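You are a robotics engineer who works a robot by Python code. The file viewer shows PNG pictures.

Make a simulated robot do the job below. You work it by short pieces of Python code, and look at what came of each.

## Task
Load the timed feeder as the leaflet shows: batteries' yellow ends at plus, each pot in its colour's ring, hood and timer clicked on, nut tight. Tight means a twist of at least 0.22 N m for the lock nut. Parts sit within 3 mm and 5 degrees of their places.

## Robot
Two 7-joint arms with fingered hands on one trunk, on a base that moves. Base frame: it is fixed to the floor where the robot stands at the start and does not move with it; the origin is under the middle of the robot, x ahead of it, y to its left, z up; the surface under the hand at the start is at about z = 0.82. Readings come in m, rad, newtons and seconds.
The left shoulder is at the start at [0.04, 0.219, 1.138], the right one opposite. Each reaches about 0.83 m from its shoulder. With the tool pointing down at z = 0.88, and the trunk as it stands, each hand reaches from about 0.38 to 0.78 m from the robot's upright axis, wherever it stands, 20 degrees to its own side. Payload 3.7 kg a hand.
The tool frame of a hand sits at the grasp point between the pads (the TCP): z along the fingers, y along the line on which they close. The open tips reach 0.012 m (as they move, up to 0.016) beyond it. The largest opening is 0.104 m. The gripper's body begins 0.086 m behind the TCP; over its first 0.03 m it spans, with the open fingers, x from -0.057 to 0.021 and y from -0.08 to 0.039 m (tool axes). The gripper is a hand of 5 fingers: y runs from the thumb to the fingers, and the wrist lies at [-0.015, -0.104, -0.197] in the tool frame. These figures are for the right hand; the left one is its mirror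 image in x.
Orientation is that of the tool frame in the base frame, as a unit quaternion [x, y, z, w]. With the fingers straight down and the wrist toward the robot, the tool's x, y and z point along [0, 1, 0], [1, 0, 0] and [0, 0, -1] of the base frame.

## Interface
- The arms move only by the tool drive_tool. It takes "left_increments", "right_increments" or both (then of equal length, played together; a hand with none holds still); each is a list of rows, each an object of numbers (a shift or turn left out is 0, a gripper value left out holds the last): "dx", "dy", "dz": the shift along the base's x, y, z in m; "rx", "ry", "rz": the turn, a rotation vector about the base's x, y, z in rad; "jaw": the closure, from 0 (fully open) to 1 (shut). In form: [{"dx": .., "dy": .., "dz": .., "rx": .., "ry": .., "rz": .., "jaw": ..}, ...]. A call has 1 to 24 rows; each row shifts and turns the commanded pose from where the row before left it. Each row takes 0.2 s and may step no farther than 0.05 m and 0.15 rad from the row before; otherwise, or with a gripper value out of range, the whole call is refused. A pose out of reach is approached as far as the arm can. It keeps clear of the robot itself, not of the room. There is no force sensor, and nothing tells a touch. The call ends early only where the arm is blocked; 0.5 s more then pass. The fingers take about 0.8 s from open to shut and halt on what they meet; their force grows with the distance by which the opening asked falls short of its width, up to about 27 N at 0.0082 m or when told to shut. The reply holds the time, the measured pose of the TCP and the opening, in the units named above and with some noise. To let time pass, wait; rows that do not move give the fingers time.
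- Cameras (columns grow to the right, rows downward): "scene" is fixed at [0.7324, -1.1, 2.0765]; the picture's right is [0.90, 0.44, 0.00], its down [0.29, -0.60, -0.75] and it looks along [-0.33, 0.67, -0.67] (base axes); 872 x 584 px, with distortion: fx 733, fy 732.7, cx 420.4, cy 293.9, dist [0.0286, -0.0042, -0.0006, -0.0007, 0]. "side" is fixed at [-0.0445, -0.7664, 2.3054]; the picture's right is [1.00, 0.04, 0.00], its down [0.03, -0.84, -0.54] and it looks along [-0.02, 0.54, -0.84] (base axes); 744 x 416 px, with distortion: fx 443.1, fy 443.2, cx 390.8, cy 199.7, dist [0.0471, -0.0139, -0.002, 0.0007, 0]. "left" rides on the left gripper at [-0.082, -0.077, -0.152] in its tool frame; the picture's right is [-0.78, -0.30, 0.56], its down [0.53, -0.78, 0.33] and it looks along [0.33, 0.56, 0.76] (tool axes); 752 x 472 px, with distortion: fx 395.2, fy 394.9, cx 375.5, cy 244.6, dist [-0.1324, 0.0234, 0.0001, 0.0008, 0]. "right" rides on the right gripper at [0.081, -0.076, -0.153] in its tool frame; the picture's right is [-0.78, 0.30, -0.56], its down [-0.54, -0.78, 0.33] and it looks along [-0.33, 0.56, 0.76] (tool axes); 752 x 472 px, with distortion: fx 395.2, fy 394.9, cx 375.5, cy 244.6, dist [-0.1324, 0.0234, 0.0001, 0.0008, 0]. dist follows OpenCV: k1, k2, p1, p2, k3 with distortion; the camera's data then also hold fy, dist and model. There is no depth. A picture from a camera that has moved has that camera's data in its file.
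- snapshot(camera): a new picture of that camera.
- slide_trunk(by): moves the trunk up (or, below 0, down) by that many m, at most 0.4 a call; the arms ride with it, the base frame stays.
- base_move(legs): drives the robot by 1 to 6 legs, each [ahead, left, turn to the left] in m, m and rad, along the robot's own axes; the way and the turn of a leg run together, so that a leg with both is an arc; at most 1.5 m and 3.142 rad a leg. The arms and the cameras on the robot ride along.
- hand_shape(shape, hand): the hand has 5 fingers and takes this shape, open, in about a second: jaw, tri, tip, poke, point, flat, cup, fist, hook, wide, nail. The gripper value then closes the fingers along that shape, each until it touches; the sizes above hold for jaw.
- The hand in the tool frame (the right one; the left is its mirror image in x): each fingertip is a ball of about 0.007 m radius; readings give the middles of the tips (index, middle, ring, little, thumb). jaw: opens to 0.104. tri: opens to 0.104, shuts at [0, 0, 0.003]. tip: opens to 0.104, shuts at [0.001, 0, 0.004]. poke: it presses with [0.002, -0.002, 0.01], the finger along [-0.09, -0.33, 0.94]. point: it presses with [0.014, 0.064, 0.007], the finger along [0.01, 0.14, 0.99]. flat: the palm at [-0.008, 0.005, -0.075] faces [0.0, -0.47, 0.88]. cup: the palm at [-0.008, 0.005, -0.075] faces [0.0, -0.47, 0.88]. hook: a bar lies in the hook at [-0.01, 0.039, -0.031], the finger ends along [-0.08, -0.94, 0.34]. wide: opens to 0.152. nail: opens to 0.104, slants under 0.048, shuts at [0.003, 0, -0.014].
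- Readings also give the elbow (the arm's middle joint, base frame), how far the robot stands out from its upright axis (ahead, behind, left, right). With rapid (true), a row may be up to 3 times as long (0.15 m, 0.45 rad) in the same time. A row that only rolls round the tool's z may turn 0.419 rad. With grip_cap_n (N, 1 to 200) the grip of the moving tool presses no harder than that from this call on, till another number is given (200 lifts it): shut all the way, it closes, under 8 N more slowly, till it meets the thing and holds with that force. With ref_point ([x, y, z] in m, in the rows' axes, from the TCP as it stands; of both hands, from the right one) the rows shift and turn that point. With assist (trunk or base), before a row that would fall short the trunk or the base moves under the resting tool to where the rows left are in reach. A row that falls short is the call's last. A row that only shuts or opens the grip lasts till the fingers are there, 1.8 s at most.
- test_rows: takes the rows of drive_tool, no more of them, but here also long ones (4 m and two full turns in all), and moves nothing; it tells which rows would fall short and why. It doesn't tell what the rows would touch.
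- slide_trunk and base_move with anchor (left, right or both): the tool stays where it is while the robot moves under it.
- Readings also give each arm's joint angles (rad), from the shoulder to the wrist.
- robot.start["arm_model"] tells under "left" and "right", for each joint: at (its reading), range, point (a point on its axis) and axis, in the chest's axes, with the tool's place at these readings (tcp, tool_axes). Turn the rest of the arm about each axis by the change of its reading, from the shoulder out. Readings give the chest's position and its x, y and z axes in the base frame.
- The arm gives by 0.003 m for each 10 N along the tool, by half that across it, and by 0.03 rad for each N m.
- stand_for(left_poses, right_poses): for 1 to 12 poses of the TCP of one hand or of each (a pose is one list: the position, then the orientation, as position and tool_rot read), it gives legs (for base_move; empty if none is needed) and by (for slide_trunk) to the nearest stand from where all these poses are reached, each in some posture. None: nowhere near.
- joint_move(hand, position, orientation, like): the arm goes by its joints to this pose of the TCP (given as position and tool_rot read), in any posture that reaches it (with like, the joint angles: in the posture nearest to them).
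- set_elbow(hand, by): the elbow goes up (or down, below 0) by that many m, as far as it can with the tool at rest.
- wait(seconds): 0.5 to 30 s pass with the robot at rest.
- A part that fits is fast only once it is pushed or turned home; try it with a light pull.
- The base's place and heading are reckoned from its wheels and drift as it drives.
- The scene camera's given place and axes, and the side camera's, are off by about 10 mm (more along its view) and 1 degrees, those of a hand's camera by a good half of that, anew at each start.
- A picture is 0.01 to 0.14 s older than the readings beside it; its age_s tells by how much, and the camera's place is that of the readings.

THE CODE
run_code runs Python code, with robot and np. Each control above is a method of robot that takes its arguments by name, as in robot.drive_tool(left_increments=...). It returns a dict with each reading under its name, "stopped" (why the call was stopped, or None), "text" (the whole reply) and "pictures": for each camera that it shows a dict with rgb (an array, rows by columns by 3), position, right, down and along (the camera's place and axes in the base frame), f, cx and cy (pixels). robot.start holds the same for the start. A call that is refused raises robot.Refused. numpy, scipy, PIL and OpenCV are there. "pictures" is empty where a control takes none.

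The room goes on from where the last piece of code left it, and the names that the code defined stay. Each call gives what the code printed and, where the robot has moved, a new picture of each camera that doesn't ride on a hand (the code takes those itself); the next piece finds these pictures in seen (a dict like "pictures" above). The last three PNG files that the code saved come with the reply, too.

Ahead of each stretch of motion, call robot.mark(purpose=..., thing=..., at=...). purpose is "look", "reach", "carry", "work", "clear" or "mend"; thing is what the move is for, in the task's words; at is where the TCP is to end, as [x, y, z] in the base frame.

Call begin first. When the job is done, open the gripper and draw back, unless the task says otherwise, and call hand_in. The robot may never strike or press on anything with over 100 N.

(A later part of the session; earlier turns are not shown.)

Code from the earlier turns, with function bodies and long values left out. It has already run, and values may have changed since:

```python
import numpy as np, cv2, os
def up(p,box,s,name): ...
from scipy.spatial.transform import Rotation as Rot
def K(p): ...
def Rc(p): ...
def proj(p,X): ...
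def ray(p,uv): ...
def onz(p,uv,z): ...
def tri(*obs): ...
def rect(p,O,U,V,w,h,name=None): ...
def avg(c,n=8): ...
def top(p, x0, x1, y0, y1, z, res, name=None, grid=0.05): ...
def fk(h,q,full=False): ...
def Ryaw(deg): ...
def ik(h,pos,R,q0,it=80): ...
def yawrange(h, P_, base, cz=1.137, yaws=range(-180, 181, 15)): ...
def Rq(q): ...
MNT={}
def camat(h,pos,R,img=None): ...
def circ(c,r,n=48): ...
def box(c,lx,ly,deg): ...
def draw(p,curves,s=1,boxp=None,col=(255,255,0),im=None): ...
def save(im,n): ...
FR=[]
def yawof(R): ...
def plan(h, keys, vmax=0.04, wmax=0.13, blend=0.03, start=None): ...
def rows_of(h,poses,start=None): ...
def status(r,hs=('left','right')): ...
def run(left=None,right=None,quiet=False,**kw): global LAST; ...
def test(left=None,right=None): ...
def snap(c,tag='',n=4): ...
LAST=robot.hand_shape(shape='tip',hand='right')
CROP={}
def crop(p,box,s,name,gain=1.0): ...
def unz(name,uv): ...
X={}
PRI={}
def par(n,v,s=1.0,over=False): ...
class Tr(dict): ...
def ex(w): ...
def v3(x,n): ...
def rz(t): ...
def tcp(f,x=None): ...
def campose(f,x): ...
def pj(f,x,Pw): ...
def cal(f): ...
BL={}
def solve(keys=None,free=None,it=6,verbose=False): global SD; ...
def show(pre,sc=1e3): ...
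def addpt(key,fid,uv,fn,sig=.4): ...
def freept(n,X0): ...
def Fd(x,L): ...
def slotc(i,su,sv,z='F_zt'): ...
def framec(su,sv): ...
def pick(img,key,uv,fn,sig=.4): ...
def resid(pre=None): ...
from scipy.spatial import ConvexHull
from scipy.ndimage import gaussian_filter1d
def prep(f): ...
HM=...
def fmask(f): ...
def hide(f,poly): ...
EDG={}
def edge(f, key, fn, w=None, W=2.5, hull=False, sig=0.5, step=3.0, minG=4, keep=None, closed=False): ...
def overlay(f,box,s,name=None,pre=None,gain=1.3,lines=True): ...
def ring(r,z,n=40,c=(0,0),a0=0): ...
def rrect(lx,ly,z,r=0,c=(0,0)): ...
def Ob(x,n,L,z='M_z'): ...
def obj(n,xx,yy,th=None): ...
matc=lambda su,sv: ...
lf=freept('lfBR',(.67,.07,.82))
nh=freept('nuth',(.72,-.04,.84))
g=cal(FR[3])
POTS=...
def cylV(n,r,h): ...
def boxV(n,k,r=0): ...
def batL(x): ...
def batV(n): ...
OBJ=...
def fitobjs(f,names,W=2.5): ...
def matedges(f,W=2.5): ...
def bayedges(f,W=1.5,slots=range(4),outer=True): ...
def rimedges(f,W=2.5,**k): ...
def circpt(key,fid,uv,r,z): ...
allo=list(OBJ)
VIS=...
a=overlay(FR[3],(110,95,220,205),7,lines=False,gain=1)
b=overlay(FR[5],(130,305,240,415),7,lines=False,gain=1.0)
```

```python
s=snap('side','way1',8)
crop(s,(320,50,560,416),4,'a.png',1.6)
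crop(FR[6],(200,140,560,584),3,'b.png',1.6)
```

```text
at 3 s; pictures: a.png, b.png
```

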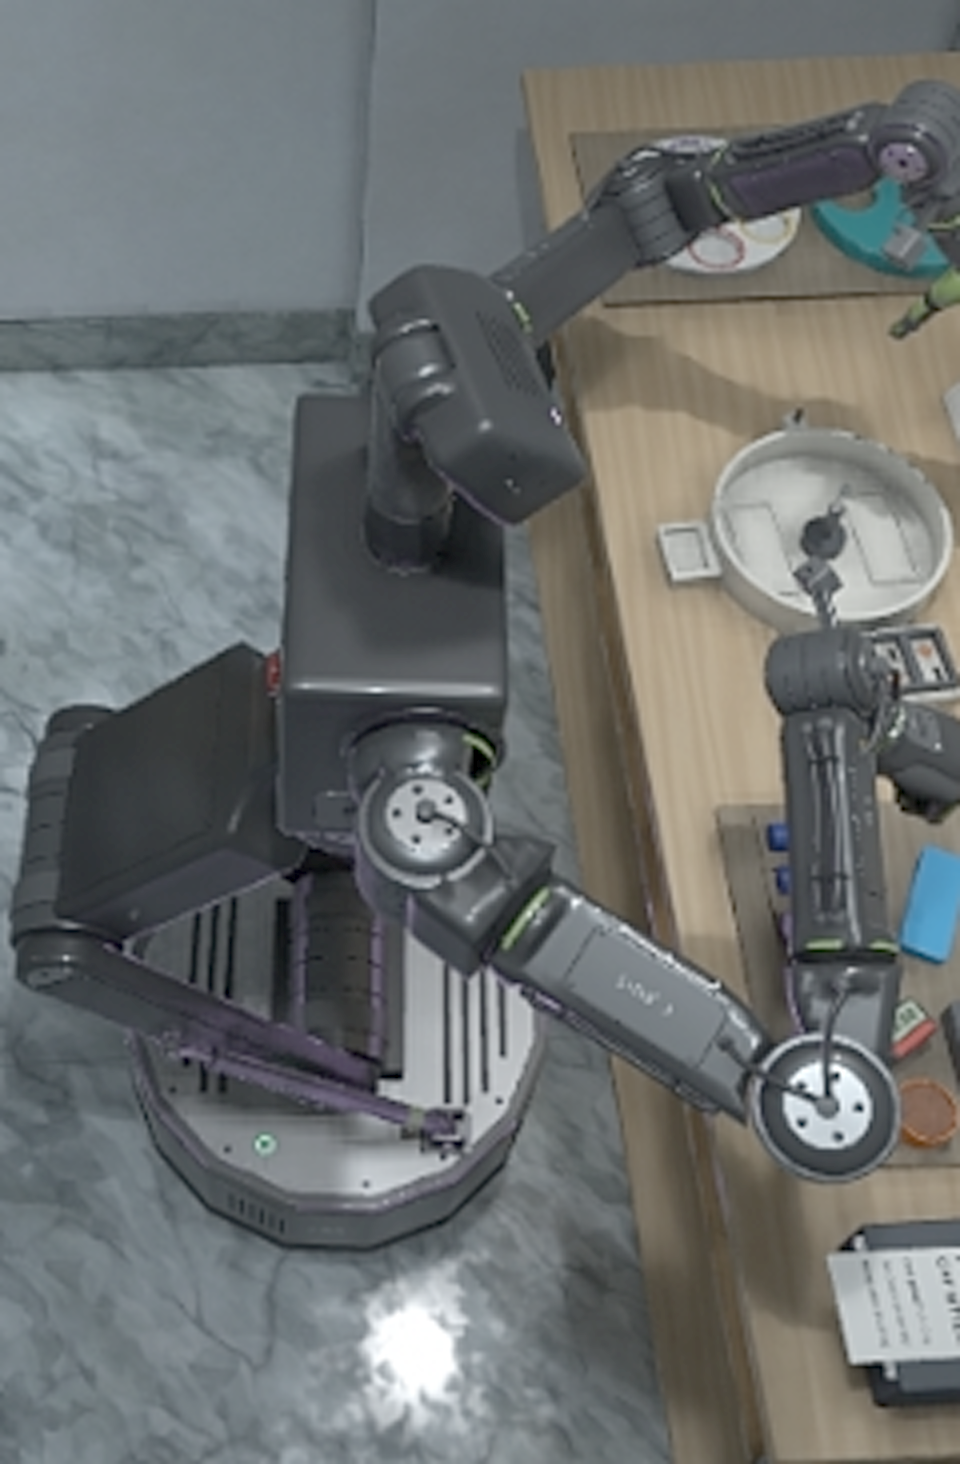

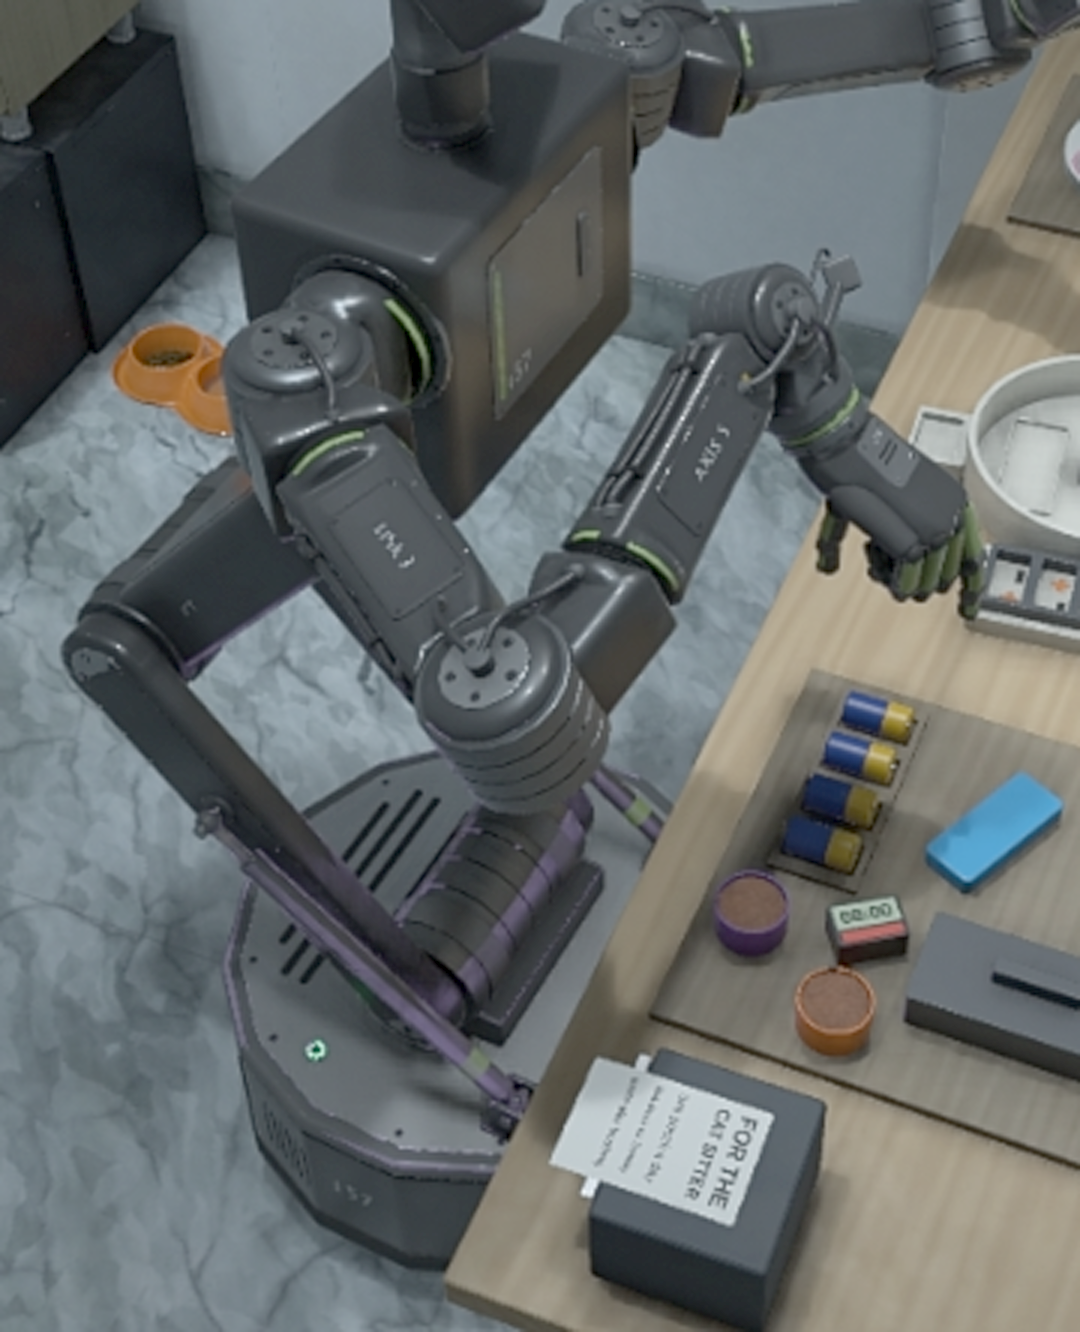

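```python
def tips(f,h=None,x=None):
    x=X if x is None else x
    h=h or f['cam']
    if f['cam']==h: pt,Rt=tcp(f,x)
    else:
        s=v3(x,f"s{f['stand']}_");pt=rz(s[2])@np.array(f['read'][h+'_position'])+[s[0],s[1],0];Rt=rz(s[2])@Rq(f['read'][h+'_tool_rot'])
    return np.array(f['read'][h+'_fingertips'])@Rt.T+pt
def ball(f,c,r=.007):
    C=campose(f,X)[1];d=c-C;d/=np.linalg.norm(d);u=np.cross(d,[0,0,1]);u/=np.linalg.norm(u);v=np.cross(d,u);a=np.linspace(0,2*np.pi,33)
    return c+r*(np.cos(a)[:,None]*u+np.sin(a)[:,None]*v)
def view(f,box,s,curves=(),name=None,gain=1.5,col=(255,255,0)):
    x0,y0,x1,y1=[int(round(v)) for v in box]
    pad=cv2.copyMakeBorder(f['rgb'],300,300,300,300,0)
    im=cv2.resize(pad[y0+300:y1+300,x0+300:x1+300],None,fx=s,fy=s,interpolation=cv2.INTER_CUBIC);im=(255*(im/255.)**(1/gain)).astype(np.uint8)
    draw(cal(f),curves,s,(x0,y0,x1,y1),im=im,col=col)
    if name: CROP[name]=(f['id'],x0,y0,s);save(im,name)
    return im
def around(f,c,hw,s,curves=(),name=None,gain=1.5):
    u=np.round(pj(f,X,c)[0]);return view(f,(u[0]-hw,u[1]-hw,u[0]+hw,u[1]+hw),s,curves,name,gain)
row=[]
for i in(3,5,2,4):
    f=FR[i];T=tips(f);row.append(np.vstack([around(f,T[j],30,6,[ball(f,T[j])],gain=1.9) for j in(0,4)]))
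save(np.hstack(row),'a.png')
row=[]
for i,h in((0,'right'),(6,'right'),(0,'left'),(6,'left')):
    f=FR[i];T=tips(f,h);row.append(np.vstack([around(f,T[j],15,12,[ball(f,t) for t in T],gain=1.9) for j in(0,4)]))
save(np.hstack(row),'b.png')
```

```text
at 3 s; pictures: a.png, b.png
```

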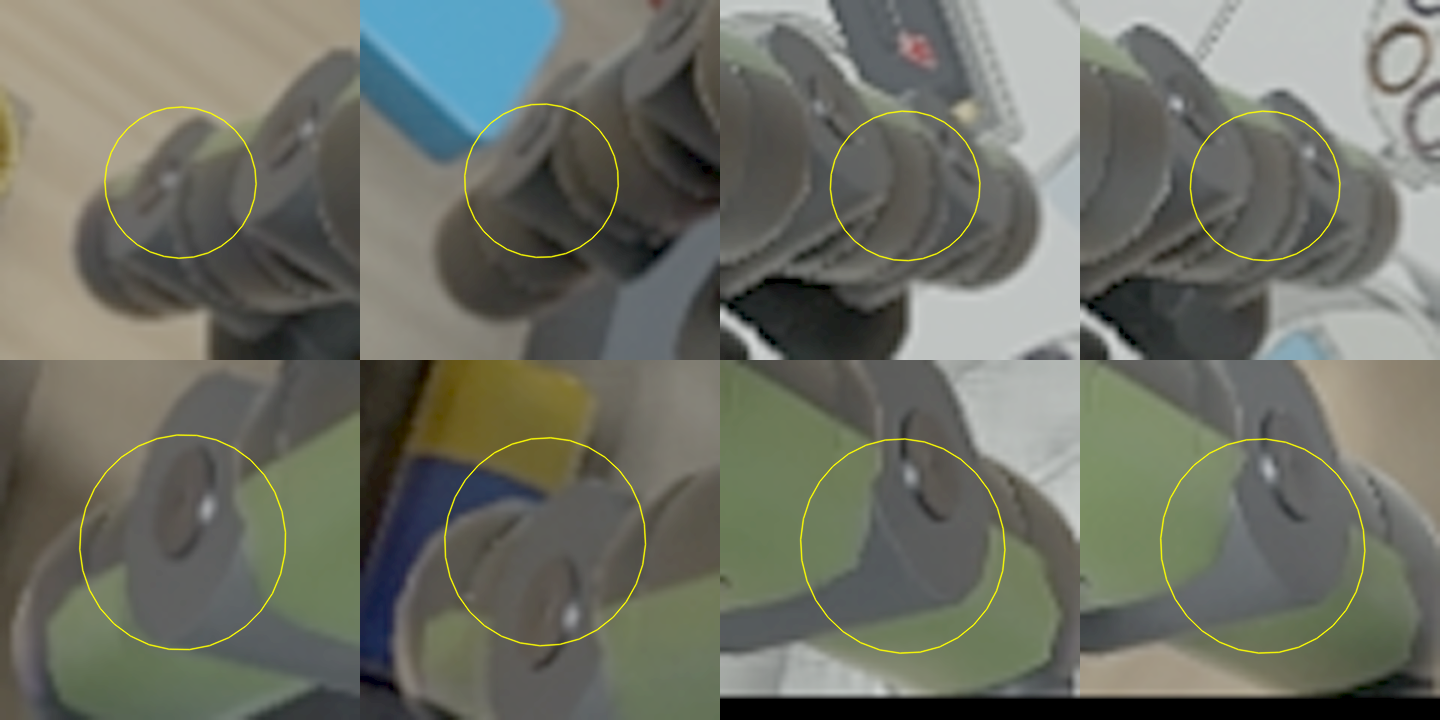

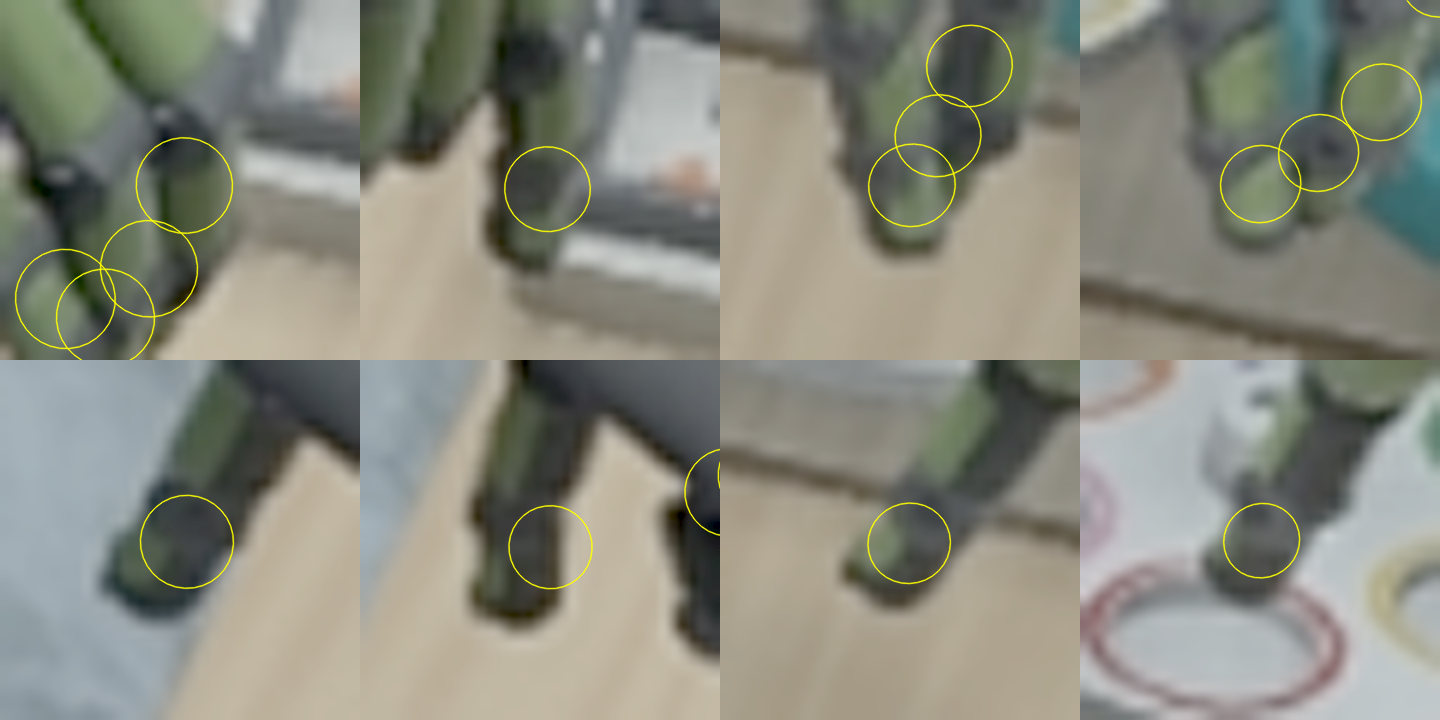

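```python
for j in(0,4):
    for i in range(3): par(f'tip{j}_{i}',0,.0007)
par('tipr',.0068,.0005)
def tipfn(f,h,j):
    def fn(x):
        o=v3(x,f'tip{j}_')*[1 if h=='right' else -1,1,1]
        return tips(f,h,x)[j]+Rq(f['read'][h+'_tool_rot'])@o
    return fn
def tippick(fid,h,j,uv,hw,s,sig):
    f=FR[fid];u=np.round(pj(f,X,tips(f,h)[j])[0]);p=(np.array(uv)+.5)/s-.5+u-hw
    return (f'tip{h}{j}',fid,p,tipfn(f,h,j),sig)
L=[tippick(3,'right',0,(150,246),30,6,1.5),tippick(5,'right',0,(144,251),30,6,1.5),tippick(2,'left',0,(251,220),30,6,1.5),tippick(4,'left',0,(249,218),30,6,1.5),
   tippick(3,'right',4,(117,275),30,6,2),tippick(5,'right',4,(136,248),30,6,2),tippick(2,'left',4,(250,235),30,6,2.5),
   tippick(0,'right',4,(152,210),15,12,.7),tippick(6,'right',0,(167,228),15,12,.7),tippick(6,'right',4,(157,224),15,12,.7),
   tippick(0,'left',0,(185,216),15,12,.7),tippick(0,'left',4,(170,205),15,12,.7),tippick(6,'left',0,(172,208),15,12,.7),tippick(6,'left',4,(163,207),15,12,.7)]
for a in L: addpt(*a)
# common bias per outline
_edge=edge
def edge(f,key,fn,w=None,W=2.5,sb=.35,**k):
    n=_edge(f,key,fn,w,W,**k);kk=('ed',key,f['id'])
    if n:
        res,sig=BL[kk];al=1-1/np.sqrt(1+n*sb**2/sig**2)
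        def r2(x): r=res(x);return r-al*r.mean()
        BL[kk]=(r2,sig)
    return n
def bayedges(f,W=1.5,slots=range(4)):
    for i in slots:
        cs=[(1,1),(-1,1),(-1,-1),(1,-1)]
        for k in range(4):
            a,b=cs[k],cs[(k+1)%4]
            fn=(lambda i,a,b:lambda x:np.vstack([slotc(i,*a)(x)*.85+slotc(i,*b)(x)*.15,slotc(i,*a)(x)*.15+slotc(i,*b)(x)*.85]))(i,a,b)
            V=fn(X);C=campose(f,X)[1];t=V[1]-V[0];nin=np.array([-t[1],t[0],0]);nin/=np.linalg.norm(nin)
            d=C-V.mean(0);vis=d@nin/d[2]
            if vis<-.03: edge(f,f'slot{i}{k}',fn,(1,1,1),W,sb=.25)
            elif vis>.2:
                edge(f,f'slot{i}{k}',fn,(-1,-1,-1),W,minG=3,sb=.25)
                fn2=(lambda i,a,b:lambda x:np.vstack([slotc(i,*a,'F_zf')(x)*.65+slotc(i,*b,'F_zf')(x)*.35,slotc(i,*a,'F_zf')(x)*.35+slotc(i,*b,'F_zf')(x)*.65]))(i,a,b)
                edge(f,f'slotf{i}{k}',fn2,(1,1,1),W,sb=.25)
def matedges(f,W=2.5):
    cs=[(1,1),(-1,1),(-1,-1),(1,-1)]
    for k in range(4):
        fn=(lambda a,b:lambda x:np.linspace(matc(*a)(x)[0],matc(*b)(x)[0],12))(cs[k],cs[(k+1)%4])
        edge(f,f'mat{k}',fn,(-1,-1,-1),W,step=8,sig=.7,sb=.8)
for k in [k for k in BL if k[0]=='ed' and k[1]=='mat']: del BL[k];del EDG[k]
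# planar patches: leaflet
TRp=tri((cal(FR[0]),(737,321.5)),(cal(FR[2]),(394,50)))[0];BRp=v3(X,'PlfBR_');TLp=tri((cal(FR[0]),(739,201.5)),(cal(FR[1]),(617,103)))[0]
Ul=TRp-TLp;Ul[2]=0;Ul/=np.linalg.norm(Ul);Vl=BRp-TRp;Hl=np.linalg.norm(Vl);Vl/=Hl;print(TRp,BRp,Ul,Vl,Ul@Vl,Hl)
Ul=np.cross(Vl,[0,0,1]);Ul/=np.linalg.norm(Ul);Ul*=-np.sign(Ul[1]);print(Ul)
def patch(f,c,U,V,half,res):
    a=np.arange(-half,half+1)*res;Pw=c+a[None,:,None]*U+a[:,None,None]*V
    uv=pj(f,X,Pw.reshape(-1,3)).reshape(len(a),len(a),2).astype(np.float32)
    if 'gray' not in f: f['gray']=cv2.cvtColor(f['rgb'],cv2.COLOR_RGB2GRAY).astype(np.float32)
    ok=cv2.remap(fmask(f),uv[...,0],uv[...,1],cv2.INTER_NEAREST).min()>0
    return cv2.remap(f['gray'],uv[...,0],uv[...,1],cv2.INTER_CUBIC),ok
TRK={}
def track(name,f,srch=8,thr=.85,sig=.25):
    ref,uv0,U,V,half,res,blur=TRK[name];c=v3(X,f'P{name}_');R,C=campose(f,X);q=R@(c-C)
    if q[2]<.03 or np.hypot(q[0],q[1])>1.3*q[2]:return 0
    n=np.cross(U,V);g=cal(FR[ref]);d=ray(g,uv0)[0];c0=g['position']+d*((c-g['position'])@n)/(d@n)
    A,_=patch(FR[ref],c0,U,V,half,res);B,ok=patch(f,c0,U,V,half+srch,res)
    if not ok:return 0
    A=cv2.GaussianBlur(A,(0,0),blur);B=cv2.GaussianBlur(B,(0,0),blur)
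    M=cv2.matchTemplate(B,A[2:-2,2:-2],cv2.TM_CCOEFF_NORMED);j,i=np.unravel_index(M.argmax(),M.shape)
    if M[j,i]<thr or min(i,j)==0 or max(i,j)==len(M)-1:return 0
    m=M[j-1:j+2,i-1:i+2];gr=np.array([m[1,2]-m[1,0],m[2,1]-m[0,1]])/2;xy=(m[2,2]+m[0,0]-m[0,2]-m[2,0])/4
    Hs=np.array([[m[1,2]+m[1,0]-2*m[1,1],xy],[xy,m[2,1]+m[0,1]-2*m[1,1]]]);o=np.array([i,j])-srch-2-np.linalg.solve(Hs,gr)
    addpt(name,f['id'],pj(f,X,c0+res*(o[0]*U+o[1]*V))[0],lambda x:v3(x,f'P{name}_'),sig);return 1
def newtrack(name,f,c,U,V,half=20,res=.0008,blur=1.5):
    A,ok=patch(f,c,U,V,half,res)
    if not ok:return 0
    uv=pj(f,X,c)[0];fn=freept(name,c)
    for i in range(3):PRI[f'P{name}_{i}']=(c[i],.02)
    TRK[name]=(f['id'],uv,U,V,half,res,blur);addpt(name,f['id'],uv,fn,.25);return 1
solve(it=4)
BRp=v3(X,'PlfBR_')
im=rect(cal(FR[4]),BRp-.42*Ul-Hl*Vl,.42*Ul,Hl*Vl,420,int(Hl*1000))
pts=cv2.goodFeaturesToTrack(cv2.GaussianBlur(cv2.cvtColor(im,cv2.COLOR_RGB2GRAY),(0,0),1.5),70,.03,26,blockSize=15)[:,0]
for k,(a,b) in enumerate(pts):
    if 18<a<402 and 18<b<Hl*1000-18: newtrack(f'L{k}',FR[4],BRp-.42*Ul-Hl*Vl+a*.001*Ul+b*.001*Vl,Ul,Vl)
for i in(2,3,5): print(i,sum(track(n,FR[i],12) for n in TRK),len(TRK))
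print(6,sum(track(n,FR[6],12,.75,.5) for n in TRK))
X['timer_h']=.024;X['timer_l']=.045;X['timer_w']=.034
for W in(3,2):
    for i,l in VIS.items():
        fitobjs(FR[i],l,W);matedges(FR[i],W)
    for i in(2,4,5):bayedges(FR[i])
    for i in(2,4,5,6):rimedges(FR[i],2)
    solve(it=4)
for p_ in['F_','M_','left','right','scene','pot','ice','wash','nut','hood','timer','bat','b0','b1','f','tip']:show(p_)
resid();resid(lambda k:k[1].startswith('L'))
for k,(fn,s) in BL.items():
    if k[1].startswith('tip'):print(k,fn(X))
```

```text
[0.8295 0.0883 1.0725] [0.6764 0.0662 0.8131] [ 0.1508 -0.9886  0.    ] [-0.5069 -0.0732 -0.8589] -0.004095723998656625 0.3020720692273301
[ 0.1429 -0.9897 -0.    ]
2 21 32
3 1 32
5 1 32
6 32
F_x=464.39±0.84  F_y=282.26±0.99  F_th=9.76±0.12  F_bu=0.00  F_bv=-156.27±0.44  F_pit=36.15±0.10  F_sw=27.10±0.12  F_sl=52.59±0.17  F_fl=73.82±0.25  F_fw=31.80±0.17  F_zt=850.64±1.20  F_zf=837.94±1.23  F_R=115.63±0.37  F_Ri=110.54±0.35  F_zr=867.12±1.20  F_zb=830.00
M_x=548.66±0.91  M_y=-168.67±0.85  M_th=4.72±0.12  M_z=828.58±1.22  M_lx=409.08±1.19  M_ly=329.26±1.16
left_t0=0.75±0.88  left_r0=-0.10±0.13  left_t1=3.22±0.91  left_r1=-0.30±0.13  left_t2=-7.72±1.03  left_r2=0.24±0.12
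right_t0=-0.14±0.76  right_r0=0.61±0.12  right_t1=2.80±0.81  right_r1=0.27±0.11  right_t2=-6.16±1.01  right_r2=0.25±0.12
scene_t0=4.11±3.25  scene_r0=0.56±0.08  scene_t1=11.81±3.02  scene_r1=0.24±0.11  scene_t2=-3.35±3.21  scene_r2=0.36±0.08
pot_r=25.03±0.14  pot_h=28.19±0.28
ice1_x=512.92±0.77  ice1_y=-113.86±0.70  ice1_th=69.11±0.20  ice2_x=649.60±0.92  ice2_y=-122.27±0.75  ice2_th=83.20±0.21  ice_l=103.05±0.43  ice_w=39.56±0.38  ice_h=16.85±0.42
wash_x=588.74±0.78  wash_y=-27.64±0.66  wash_th=0.00  wash_r=19.96±0.23  wash_h=8.46±0.49
nut_x=719.75±1.00  nut_y=-45.69±0.76  nut_th=0.00  nut_r=15.35±0.26  nut_h=14.36±0.51
hood_x=584.86±0.97  hood_y=-239.17±0.88  hood_th=4.59±0.18  hood_l=155.97±0.95  hood_w=71.97±0.80  hood_h=28.73±0.58
timer_x=465.71±0.90  timer_y=-233.43±0.90  timer_th=38.78±0.58  timer_l=50.43±0.79  timer_w=35.46±0.87  timer_h=15.93±1.07
bat_r=13.71±0.13  bat_l=46.30±0.28
b0_x=398.59±0.75  b0_y=-54.87±0.71  b0_th=5.08±0.36
b1_x=401.81±0.77  b1_y=-96.52±0.74  b1_th=4.79±0.37
f4_t0=-0.38±0.76  f4_r0=-0.11±0.08  f4_t1=0.48±0.76  f4_r1=0.03±0.09  f4_t2=-0.97±0.69  f4_r2=0.26±0.08  f5_t0=0.80±0.60  f5_r0=0.08±0.09  f5_t1=-0.90±0.71  f5_r1=0.16±0.09  f5_t2=1.11±0.77  f5_r2=0.15±0.08  f3_t0=-0.17±0.67  f3_r0=-0.07±0.09  f3_t1=0.91±0.70  f3_r1=-0.11±0.09  f3_t2=-0.24±0.71  f3_r2=-0.14±0.08  f2_t0=-0.25±0.66  f2_r0=0.07±0.08  f2_t1=-0.34±0.66  f2_r1=0.04±0.09  f2_t2=0.29±0.66  f2_r2=-0.23±0.08
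tip0_0=-0.08±0.52  tip0_1=0.39±0.57  tip0_2=0.13±0.61  tip4_0=-0.22±0.54  tip4_1=-0.53±0.58  tip4_2=0.22±0.62  tipr=6.80
{('pt', 4): (120, 0.06, 1.2), ('pt', 5): (58, 0.32, 2.3), ('pt', 3): (14, 0.97, 2.3), ('pt', 2): (48, 0.03, 2.0), ('pt', 6): (84, 0.1, 1.2), ('pt', 0): (6, 0.35, 0.5), ('ed', 2): (389, 0.26, 2.3), ('ed', 3): (987, 0.37, 2.6), ('ed', 4): (573, 0.18, 2.0), ('ed', 5): (713, 0.25, 2.1), ('ed', 6): (618, 0.42, 2.0)}
{('pt', 4): (64, 0.02, 0.3), ('pt', 2): (42, 0.03, 0.2), ('pt', 3): (2, 0.02, 0.0), ('pt', 5): (2, 0.1, 0.1), ('pt', 6): (64, 0.08, 0.3)}
('pt', 'tipright0', 3) [-0.9814  0.9182]
('pt', 'tipright0', 5) [-0.0147 -0.2452]
('pt', 'tipleft0', 2) [-1.1889 -0.3796]
('pt', 'tipleft0', 4) [-0.8515 -0.0504]
('pt', 'tipright4', 3) [ 2.3402 -2.303 ]
('pt', 'tipright4', 5) [-0.2435  2.3278]
('pt', 'tipleft4', 2) [ 1.9912 -1.066 ]
('pt', 'tipright4', 0) [0.3767 0.1641]
('pt', 'tipright0', 6) [-0.1634 -0.6539]
('pt', 'tipright4', 6) [ 0.3541 -0.8604]
('pt', 'tipleft0', 0) [-0.5066  0.0774]
('pt', 'tipleft4', 0) [0.0048 0.3147]
('pt', 'tipleft0', 6) [-0.3757  0.3367]
('pt', 'tipleft4', 6) [ 0.143  -0.4061]
at 3 s; pictures: none, as the robot has not moved
```

```python
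def jw(o): return float(np.clip(1-o/0.1028,0,1))
def off(f):
    h=f['cam'];pt,Rt=tcp(f);c=f['cmd'][h];s=v3(X,f"s{f['stand']}_");Rs=rz(s[2])
    pc=Rs@c[0]+[s[0],s[1],0]
    pr=Rs@np.array(f['read'][h+'_position'])+[s[0],s[1],0]
    print(f['id'],f['tag'],'tcp',pt,'yaw %.2f'%yawof(Rt),'tcp-cmd',np.round((pt-pc)*1e3,1),np.round(np.degrees(Rot.from_matrix(Rt@(Rs@c[1]).T).as_rotvec()),2),'read-cmd',np.round((pr-pc)*1e3,1))
    return pt-pc
robot.mark(purpose='reach',thing='first battery',at=[0.3986,-0.0549,0.851])
R_=plan('right',[((.3986,-.0555,.895),4.8,jw(.066))])
run(right=R_)
f=snap('right','b0 pre');s=snap('scene','b0 pre');print(LAST['right_fingertips'],LAST['chest position'])
T=tips(f)
view(f,(0,0,752,472),2,[ball(f,T[0]),ball(f,T[4])]+[Ob(X,'M',rrect(X['M_lx'],X['M_ly'],0))[[0,1,2,3,0]]],'a.png')
T=tips(s,'right');around(s,T[0],60,9,[ball(s,T[0]),ball(s,T[4])],'b.png')
```

```text
t 5.0 rows 6
right pos [ 0.3982 -0.0552  0.897 ] err mm [-0.4  0.3  2. ] rot err deg [-0.01  0.32  0.14] open 0.0694 q [1.34, 0.564, -1.511, 2.279, 0.733, -1.66, 1.56]
[[0.0001, 0.0395, 0.0046], [-0.0094, -0.0045, -0.0469], [-0.025, -0.0066, -0.0549], [-0.0357, -0.0081, -0.0611], [0.0, -0.0413, 0.0031]] [0.002, 0.0018, 1.138]
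at 5 s; pictures: scene, side, a.png, b.png
```

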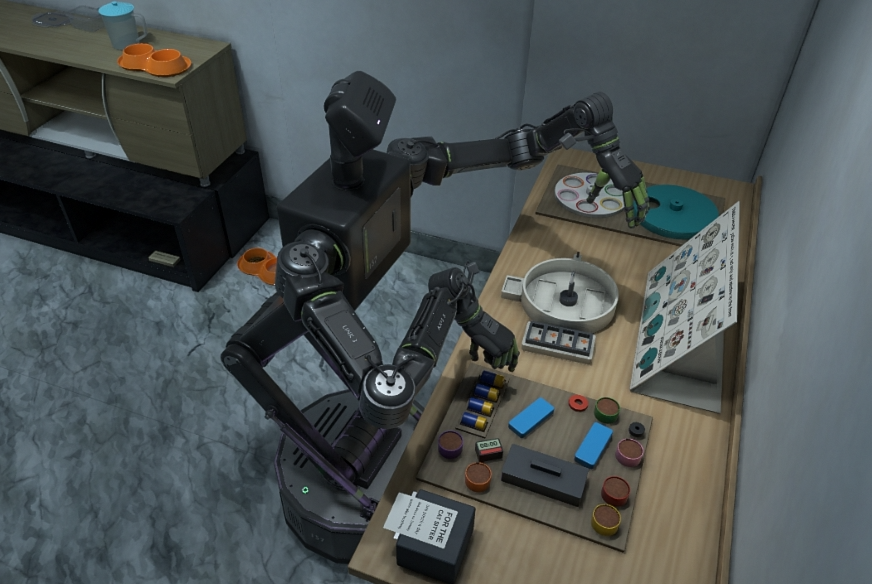

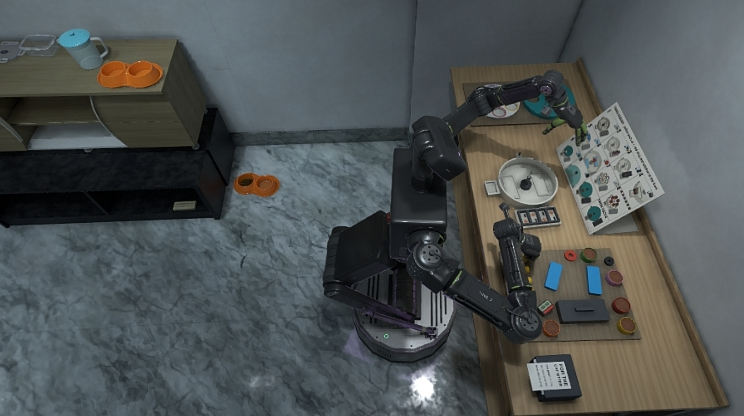

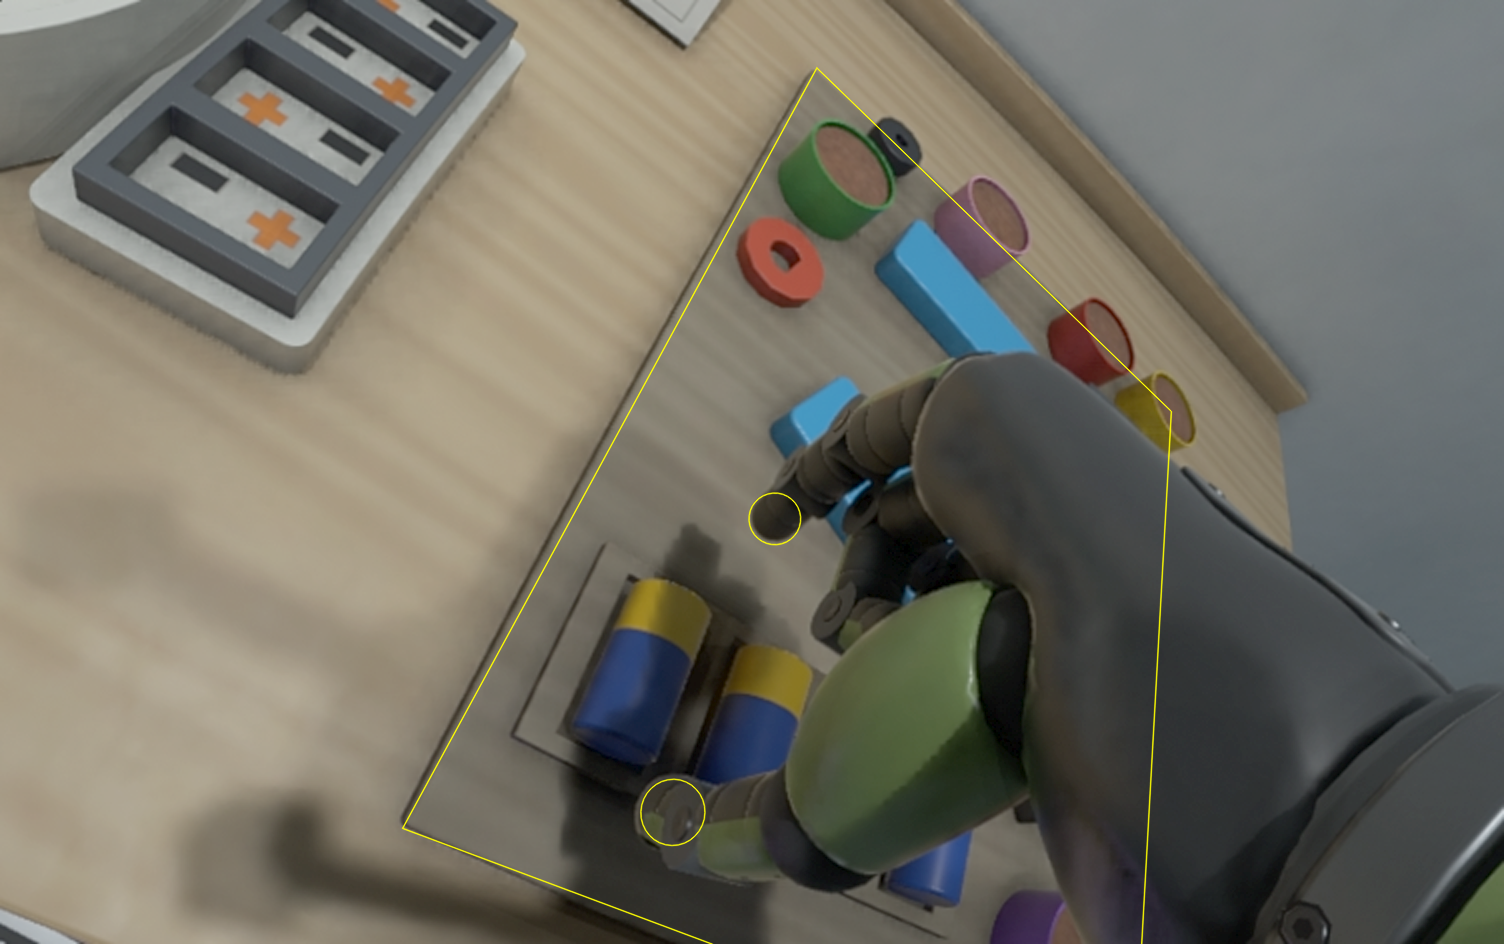

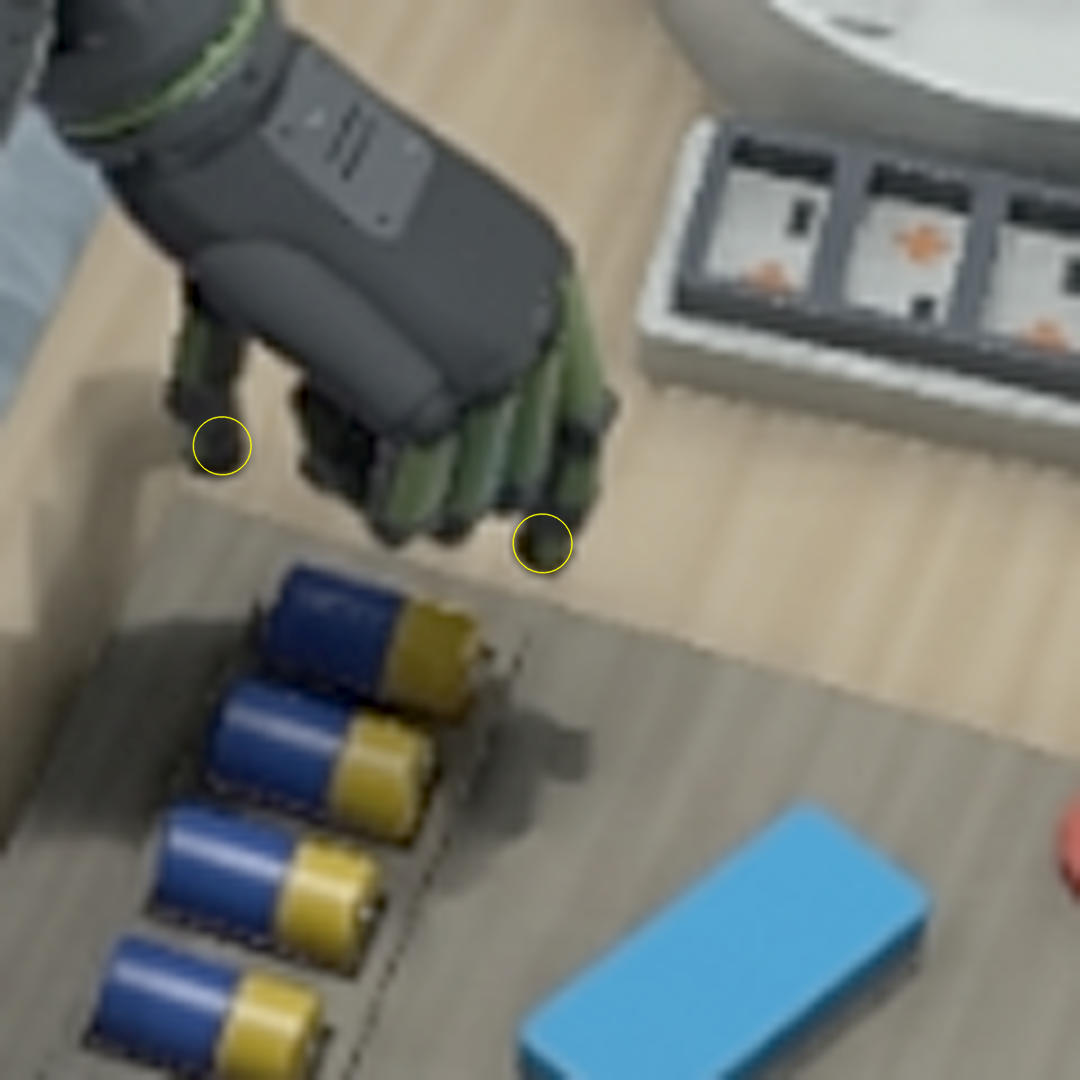

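```python
f=FR[8];print(f['tag'],f['cam'])
hide(f,[(372,240),(380,290),(420,300),(420,200)]);hide(f,[(310,380),(310,450),(400,450),(400,370)])
loc=lambda n:n.startswith(f"f{f['id']}_")
mine=lambda f:[k for k in BL if k[2]==f['id']]
for W in(4,2.5):
    bayedges(f,W,range(3));fitobjs(f,['green','wash','b0'],W);solve(mine(f),loc,4)
off(f)
overlay(f,(0,0,500,420),3,'a.png',lines=False)
crop(f,(245,260,425,420),8,'b.png',1.8)
```

```text
b0 pre right
8 b0 pre tcp [ 0.3968 -0.0553  0.8974] yaw 5.25 tcp-cmd [-1.8  0.2  2.4] [-0.18  0.37  0.45] read-cmd [-0.4  0.3  2. ]
at 5 s; pictures: a.png, b.png
```

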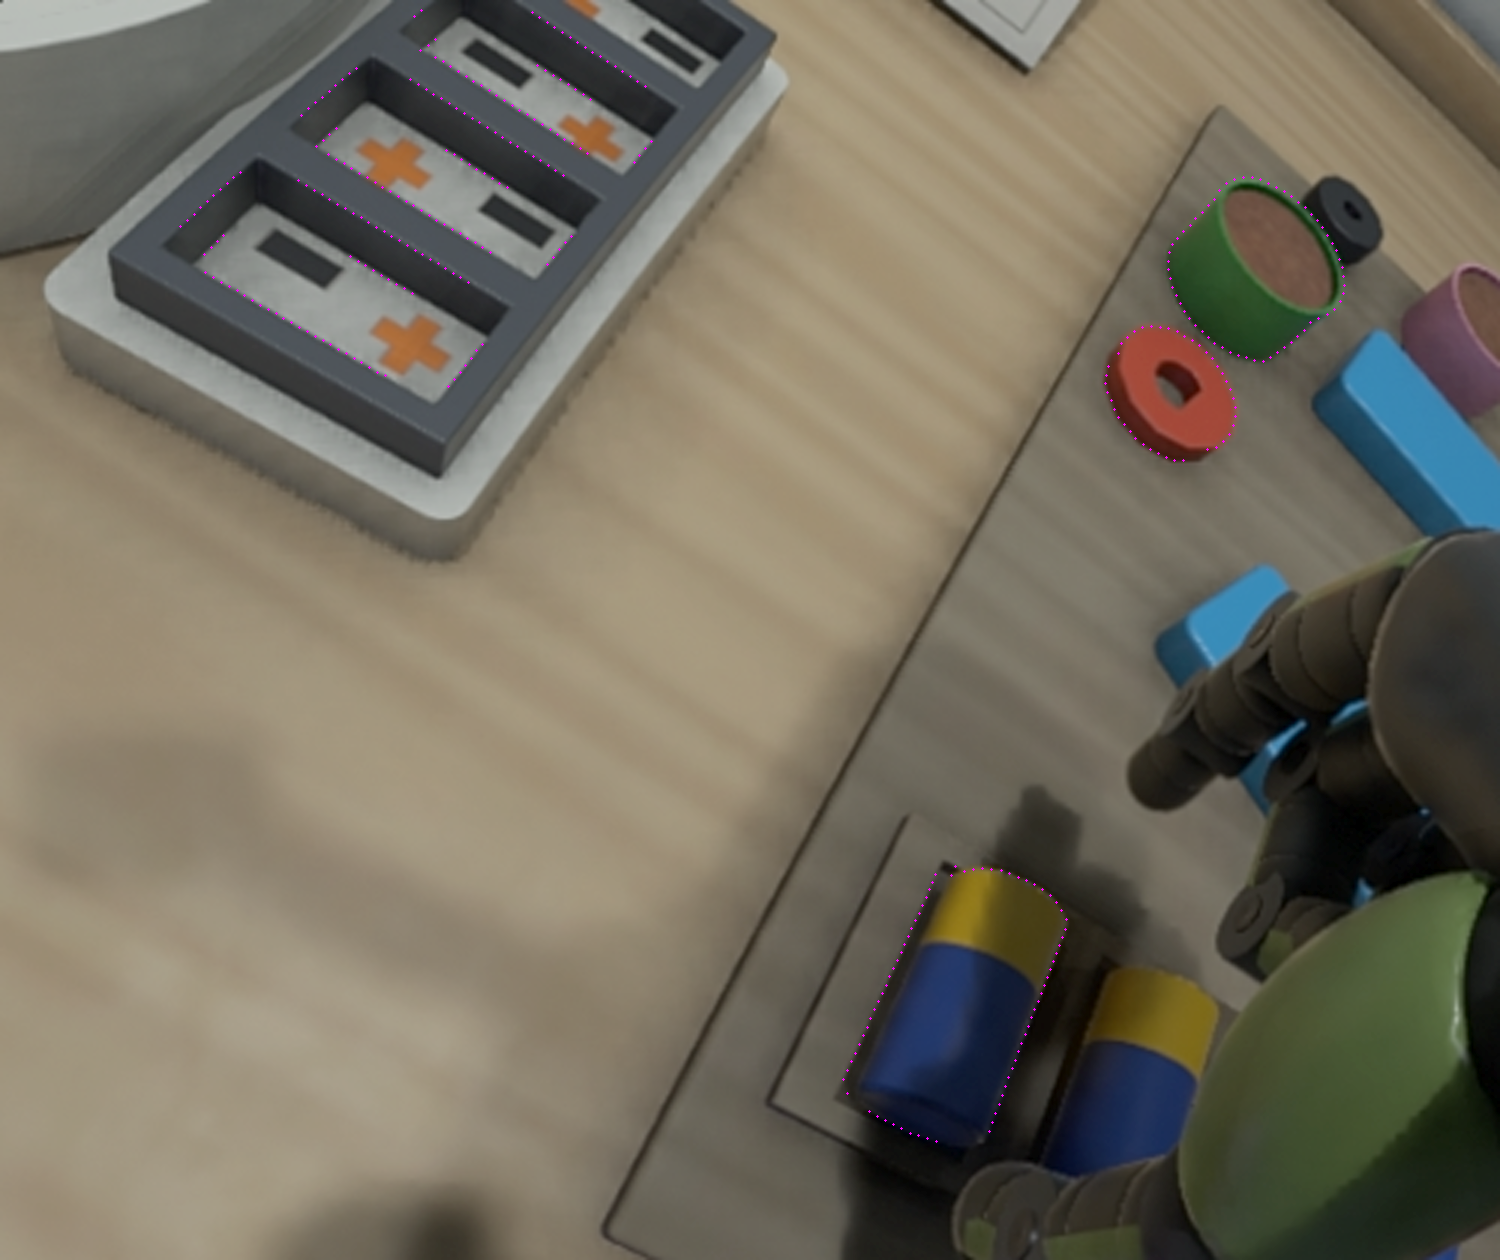

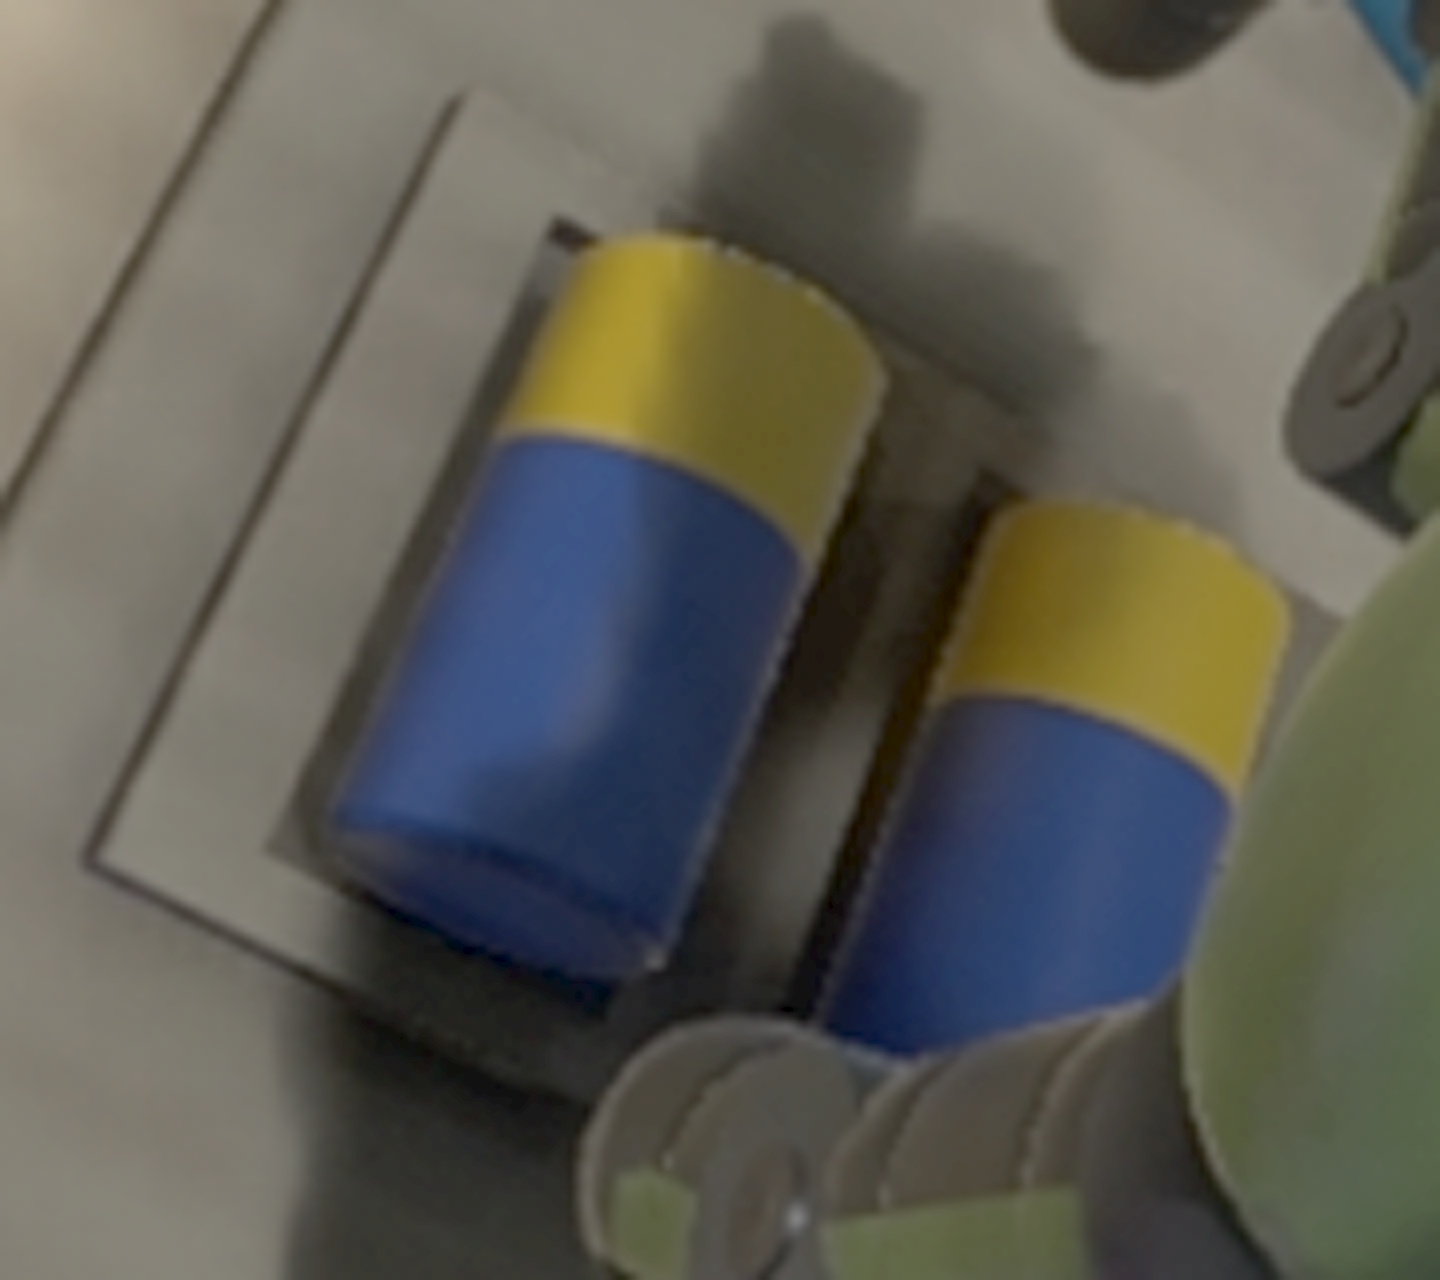

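```python
par('bat_b',.008,.003);par('bat_dz',0,.002);PRI['bat_r']=(.013,.0005)
def batedges(f,key,T,W=2.5,sig=.7):
    # T(x,L): battery frame (x to the yellow end) -> world
    V=lambda x:T(x,batL(x));c=T(X,np.zeros((1,3)))[0];ax=T(X,np.array([[1.,0,0]]))[0]-c
    n=edge(f,key+'y',V,(1,1,-2),W,hull=True,sig=sig,keep=lambda P3,p:(P3-c)@ax>X['bat_b']+.002)
    n+=edge(f,key+'u',V,(-1,-1,2),W,hull=True,sig=sig,keep=lambda P3,p:(P3-c)@ax<X['bat_b']-.002,minG=2.5)
    d=campose(f,X)[1]-c;ey=T(X,np.array([[0,1.,0]]))[0]-c;ez=T(X,np.array([[0,0,1.]]))[0]-c
    a=np.arctan2(d@ez,d@ey)+np.linspace(-1.15,1.15,16)
    n+=edge(f,key+'m',lambda x:T(x,np.c_[np.full(16,x['bat_b']),x['bat_r']*np.cos(a),x['bat_r']*np.sin(a)]),(1,1,-.5),W,sig=.4,sb=.2,step=2)
    return n
def batT(n): return lambda x,L:Ob(x,n,L+[0,0,x['bat_r']+x['bat_dz']])
def drop(cond):
    for k in [k for k in BL if cond(k)]: BL.pop(k);EDG.pop(k,None)
drop(lambda k:k[0]=='ed' and (k[1] in('b0','b1','b2','b3') or k[1].startswith('mat')))
for i in VIS: VIS[i]=[n for n in VIS[i] if n[0]!='b']
VIS[8]=['green','wash']
BV={3:range(4),5:range(2),8:range(2),6:range(4)}
fid,p=8,(np.array([(1219,104),(604,1229),(1028,68),(1353,209)])+.5)/3-.5
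addpt('M11',8,p[0],matc(1,1),.6);addpt('M-11',8,p[1],matc(-1,1),.6);addpt('lf',8,p[2],lf,.6);addpt('nh',8,p[3],nh,.4)
for (su,sv),uv in {(-1,1):(111,254),(-1,-1):(443,440),(1,-1):(776,34)}.items(): addpt(f'fr{su}{sv}',8,(np.array(uv)+.5)/3-.5,framec(su,sv),.5)
addpt('tipright0',8,(386.6,257.3),tipfn(FR[8],'right',0),1.5)
for W in(3,2):
    for i,l in BV.items():
        for j in l: batedges(FR[i],f'b{j}',batT(f'b{j}'),W)
    for i,l in VIS.items(): fitobjs(FR[i],l,W)
    for i in(2,4,5,8):bayedges(FR[i])
    solve(it=4)
for p_ in['F_','M_','left','right','scene','bat','b0','b1','b2','b3','f8']:show(p_)
resid();off(FR[5]);off(FR[8])
overlay(FR[8],(245,260,425,420),6,'a.png',gain=1.8)
```

```text
F_x=465.16±0.83  F_y=281.39±0.82  F_th=9.80±0.12  F_bu=0.00  F_bv=-156.05±0.40  F_pit=36.06±0.09  F_sw=27.08±0.10  F_sl=52.40±0.15  F_fl=73.59±0.22  F_fw=31.49±0.13  F_zt=851.81±1.06  F_zf=839.17±1.08  F_R=115.52±0.33  F_Ri=110.46±0.32  F_zr=868.04±1.06  F_zb=830.00
M_x=549.55±0.92  M_y=-168.19±0.87  M_th=4.77±0.14  M_z=830.20±1.07  M_lx=406.37±1.12  M_ly=329.69±1.26
left_t0=0.32±0.85  left_r0=-0.20±0.13  left_t1=2.70±0.91  left_r1=-0.19±0.13  left_t2=-7.99±1.02  left_r2=0.32±0.12
right_t0=0.17±0.70  right_r0=0.36±0.11  right_t1=1.66±0.74  right_r1=-0.05±0.10  right_t2=-5.15±0.92  right_r2=0.22±0.11
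scene_t0=3.34±3.28  scene_r0=0.62±0.07  scene_t1=11.56±2.70  scene_r1=0.21±0.11  scene_t2=-2.58±3.00  scene_r2=0.53±0.09
bat_r=12.52±0.08  bat_l=47.24±0.19  bat_b=6.63±0.09  bat_dz=-0.27±0.37
b0_x=399.77±0.72  b0_y=-55.31±0.65  b0_th=5.05±0.22
b1_x=403.32±0.74  b1_y=-97.14±0.68  b1_th=4.92±0.29
b2_x=406.60±0.78  b2_y=-138.94±0.73  b2_th=4.87±0.44
b3_x=410.08±0.81  b3_y=-180.75±0.78  b3_th=4.85±0.48
f8_t0=-0.26±0.51  f8_r0=-0.07±0.08  f8_t1=0.44±0.58  f8_r1=-0.00±0.07  f8_t2=0.34±0.64  f8_r2=0.00±0.07
{('pt', 4): (120, 0.05, 0.9), ('pt', 5): (58, 0.3, 2.1), ('pt', 3): (14, 0.98, 2.7), ('pt', 2): (48, 0.03, 1.6), ('pt', 6): (84, 0.1, 2.1), ('pt', 0): (6, 0.4, 0.5), ('ed', 2): (363, 0.22, 1.7), ('ed', 4): (558, 0.19, 2.0), ('ed', 5): (649, 0.2, 1.9), ('ed', 6): (568, 0.31, 1.9), ('pt', 8): (16, 0.8, 1.9), ('ed', 3): (907, 0.27, 1.6), ('ed', 8): (451, 0.15, 2.1)}
5 way1 tcp [ 0.4195 -0.0983  1.0331] yaw 1.92 tcp-cmd [-0.5  1.7  3.1] [ 0.08  0.41 -0.08] read-cmd [-1.   1.8  2.3]
8 b0 pre tcp [ 0.3975 -0.0546  0.8967] yaw 4.96 tcp-cmd [-1.1  0.9  1.7] [-0.07  0.25  0.16] read-cmd [-0.4  0.3  2. ]
at 5 s; pictures: a.png
```

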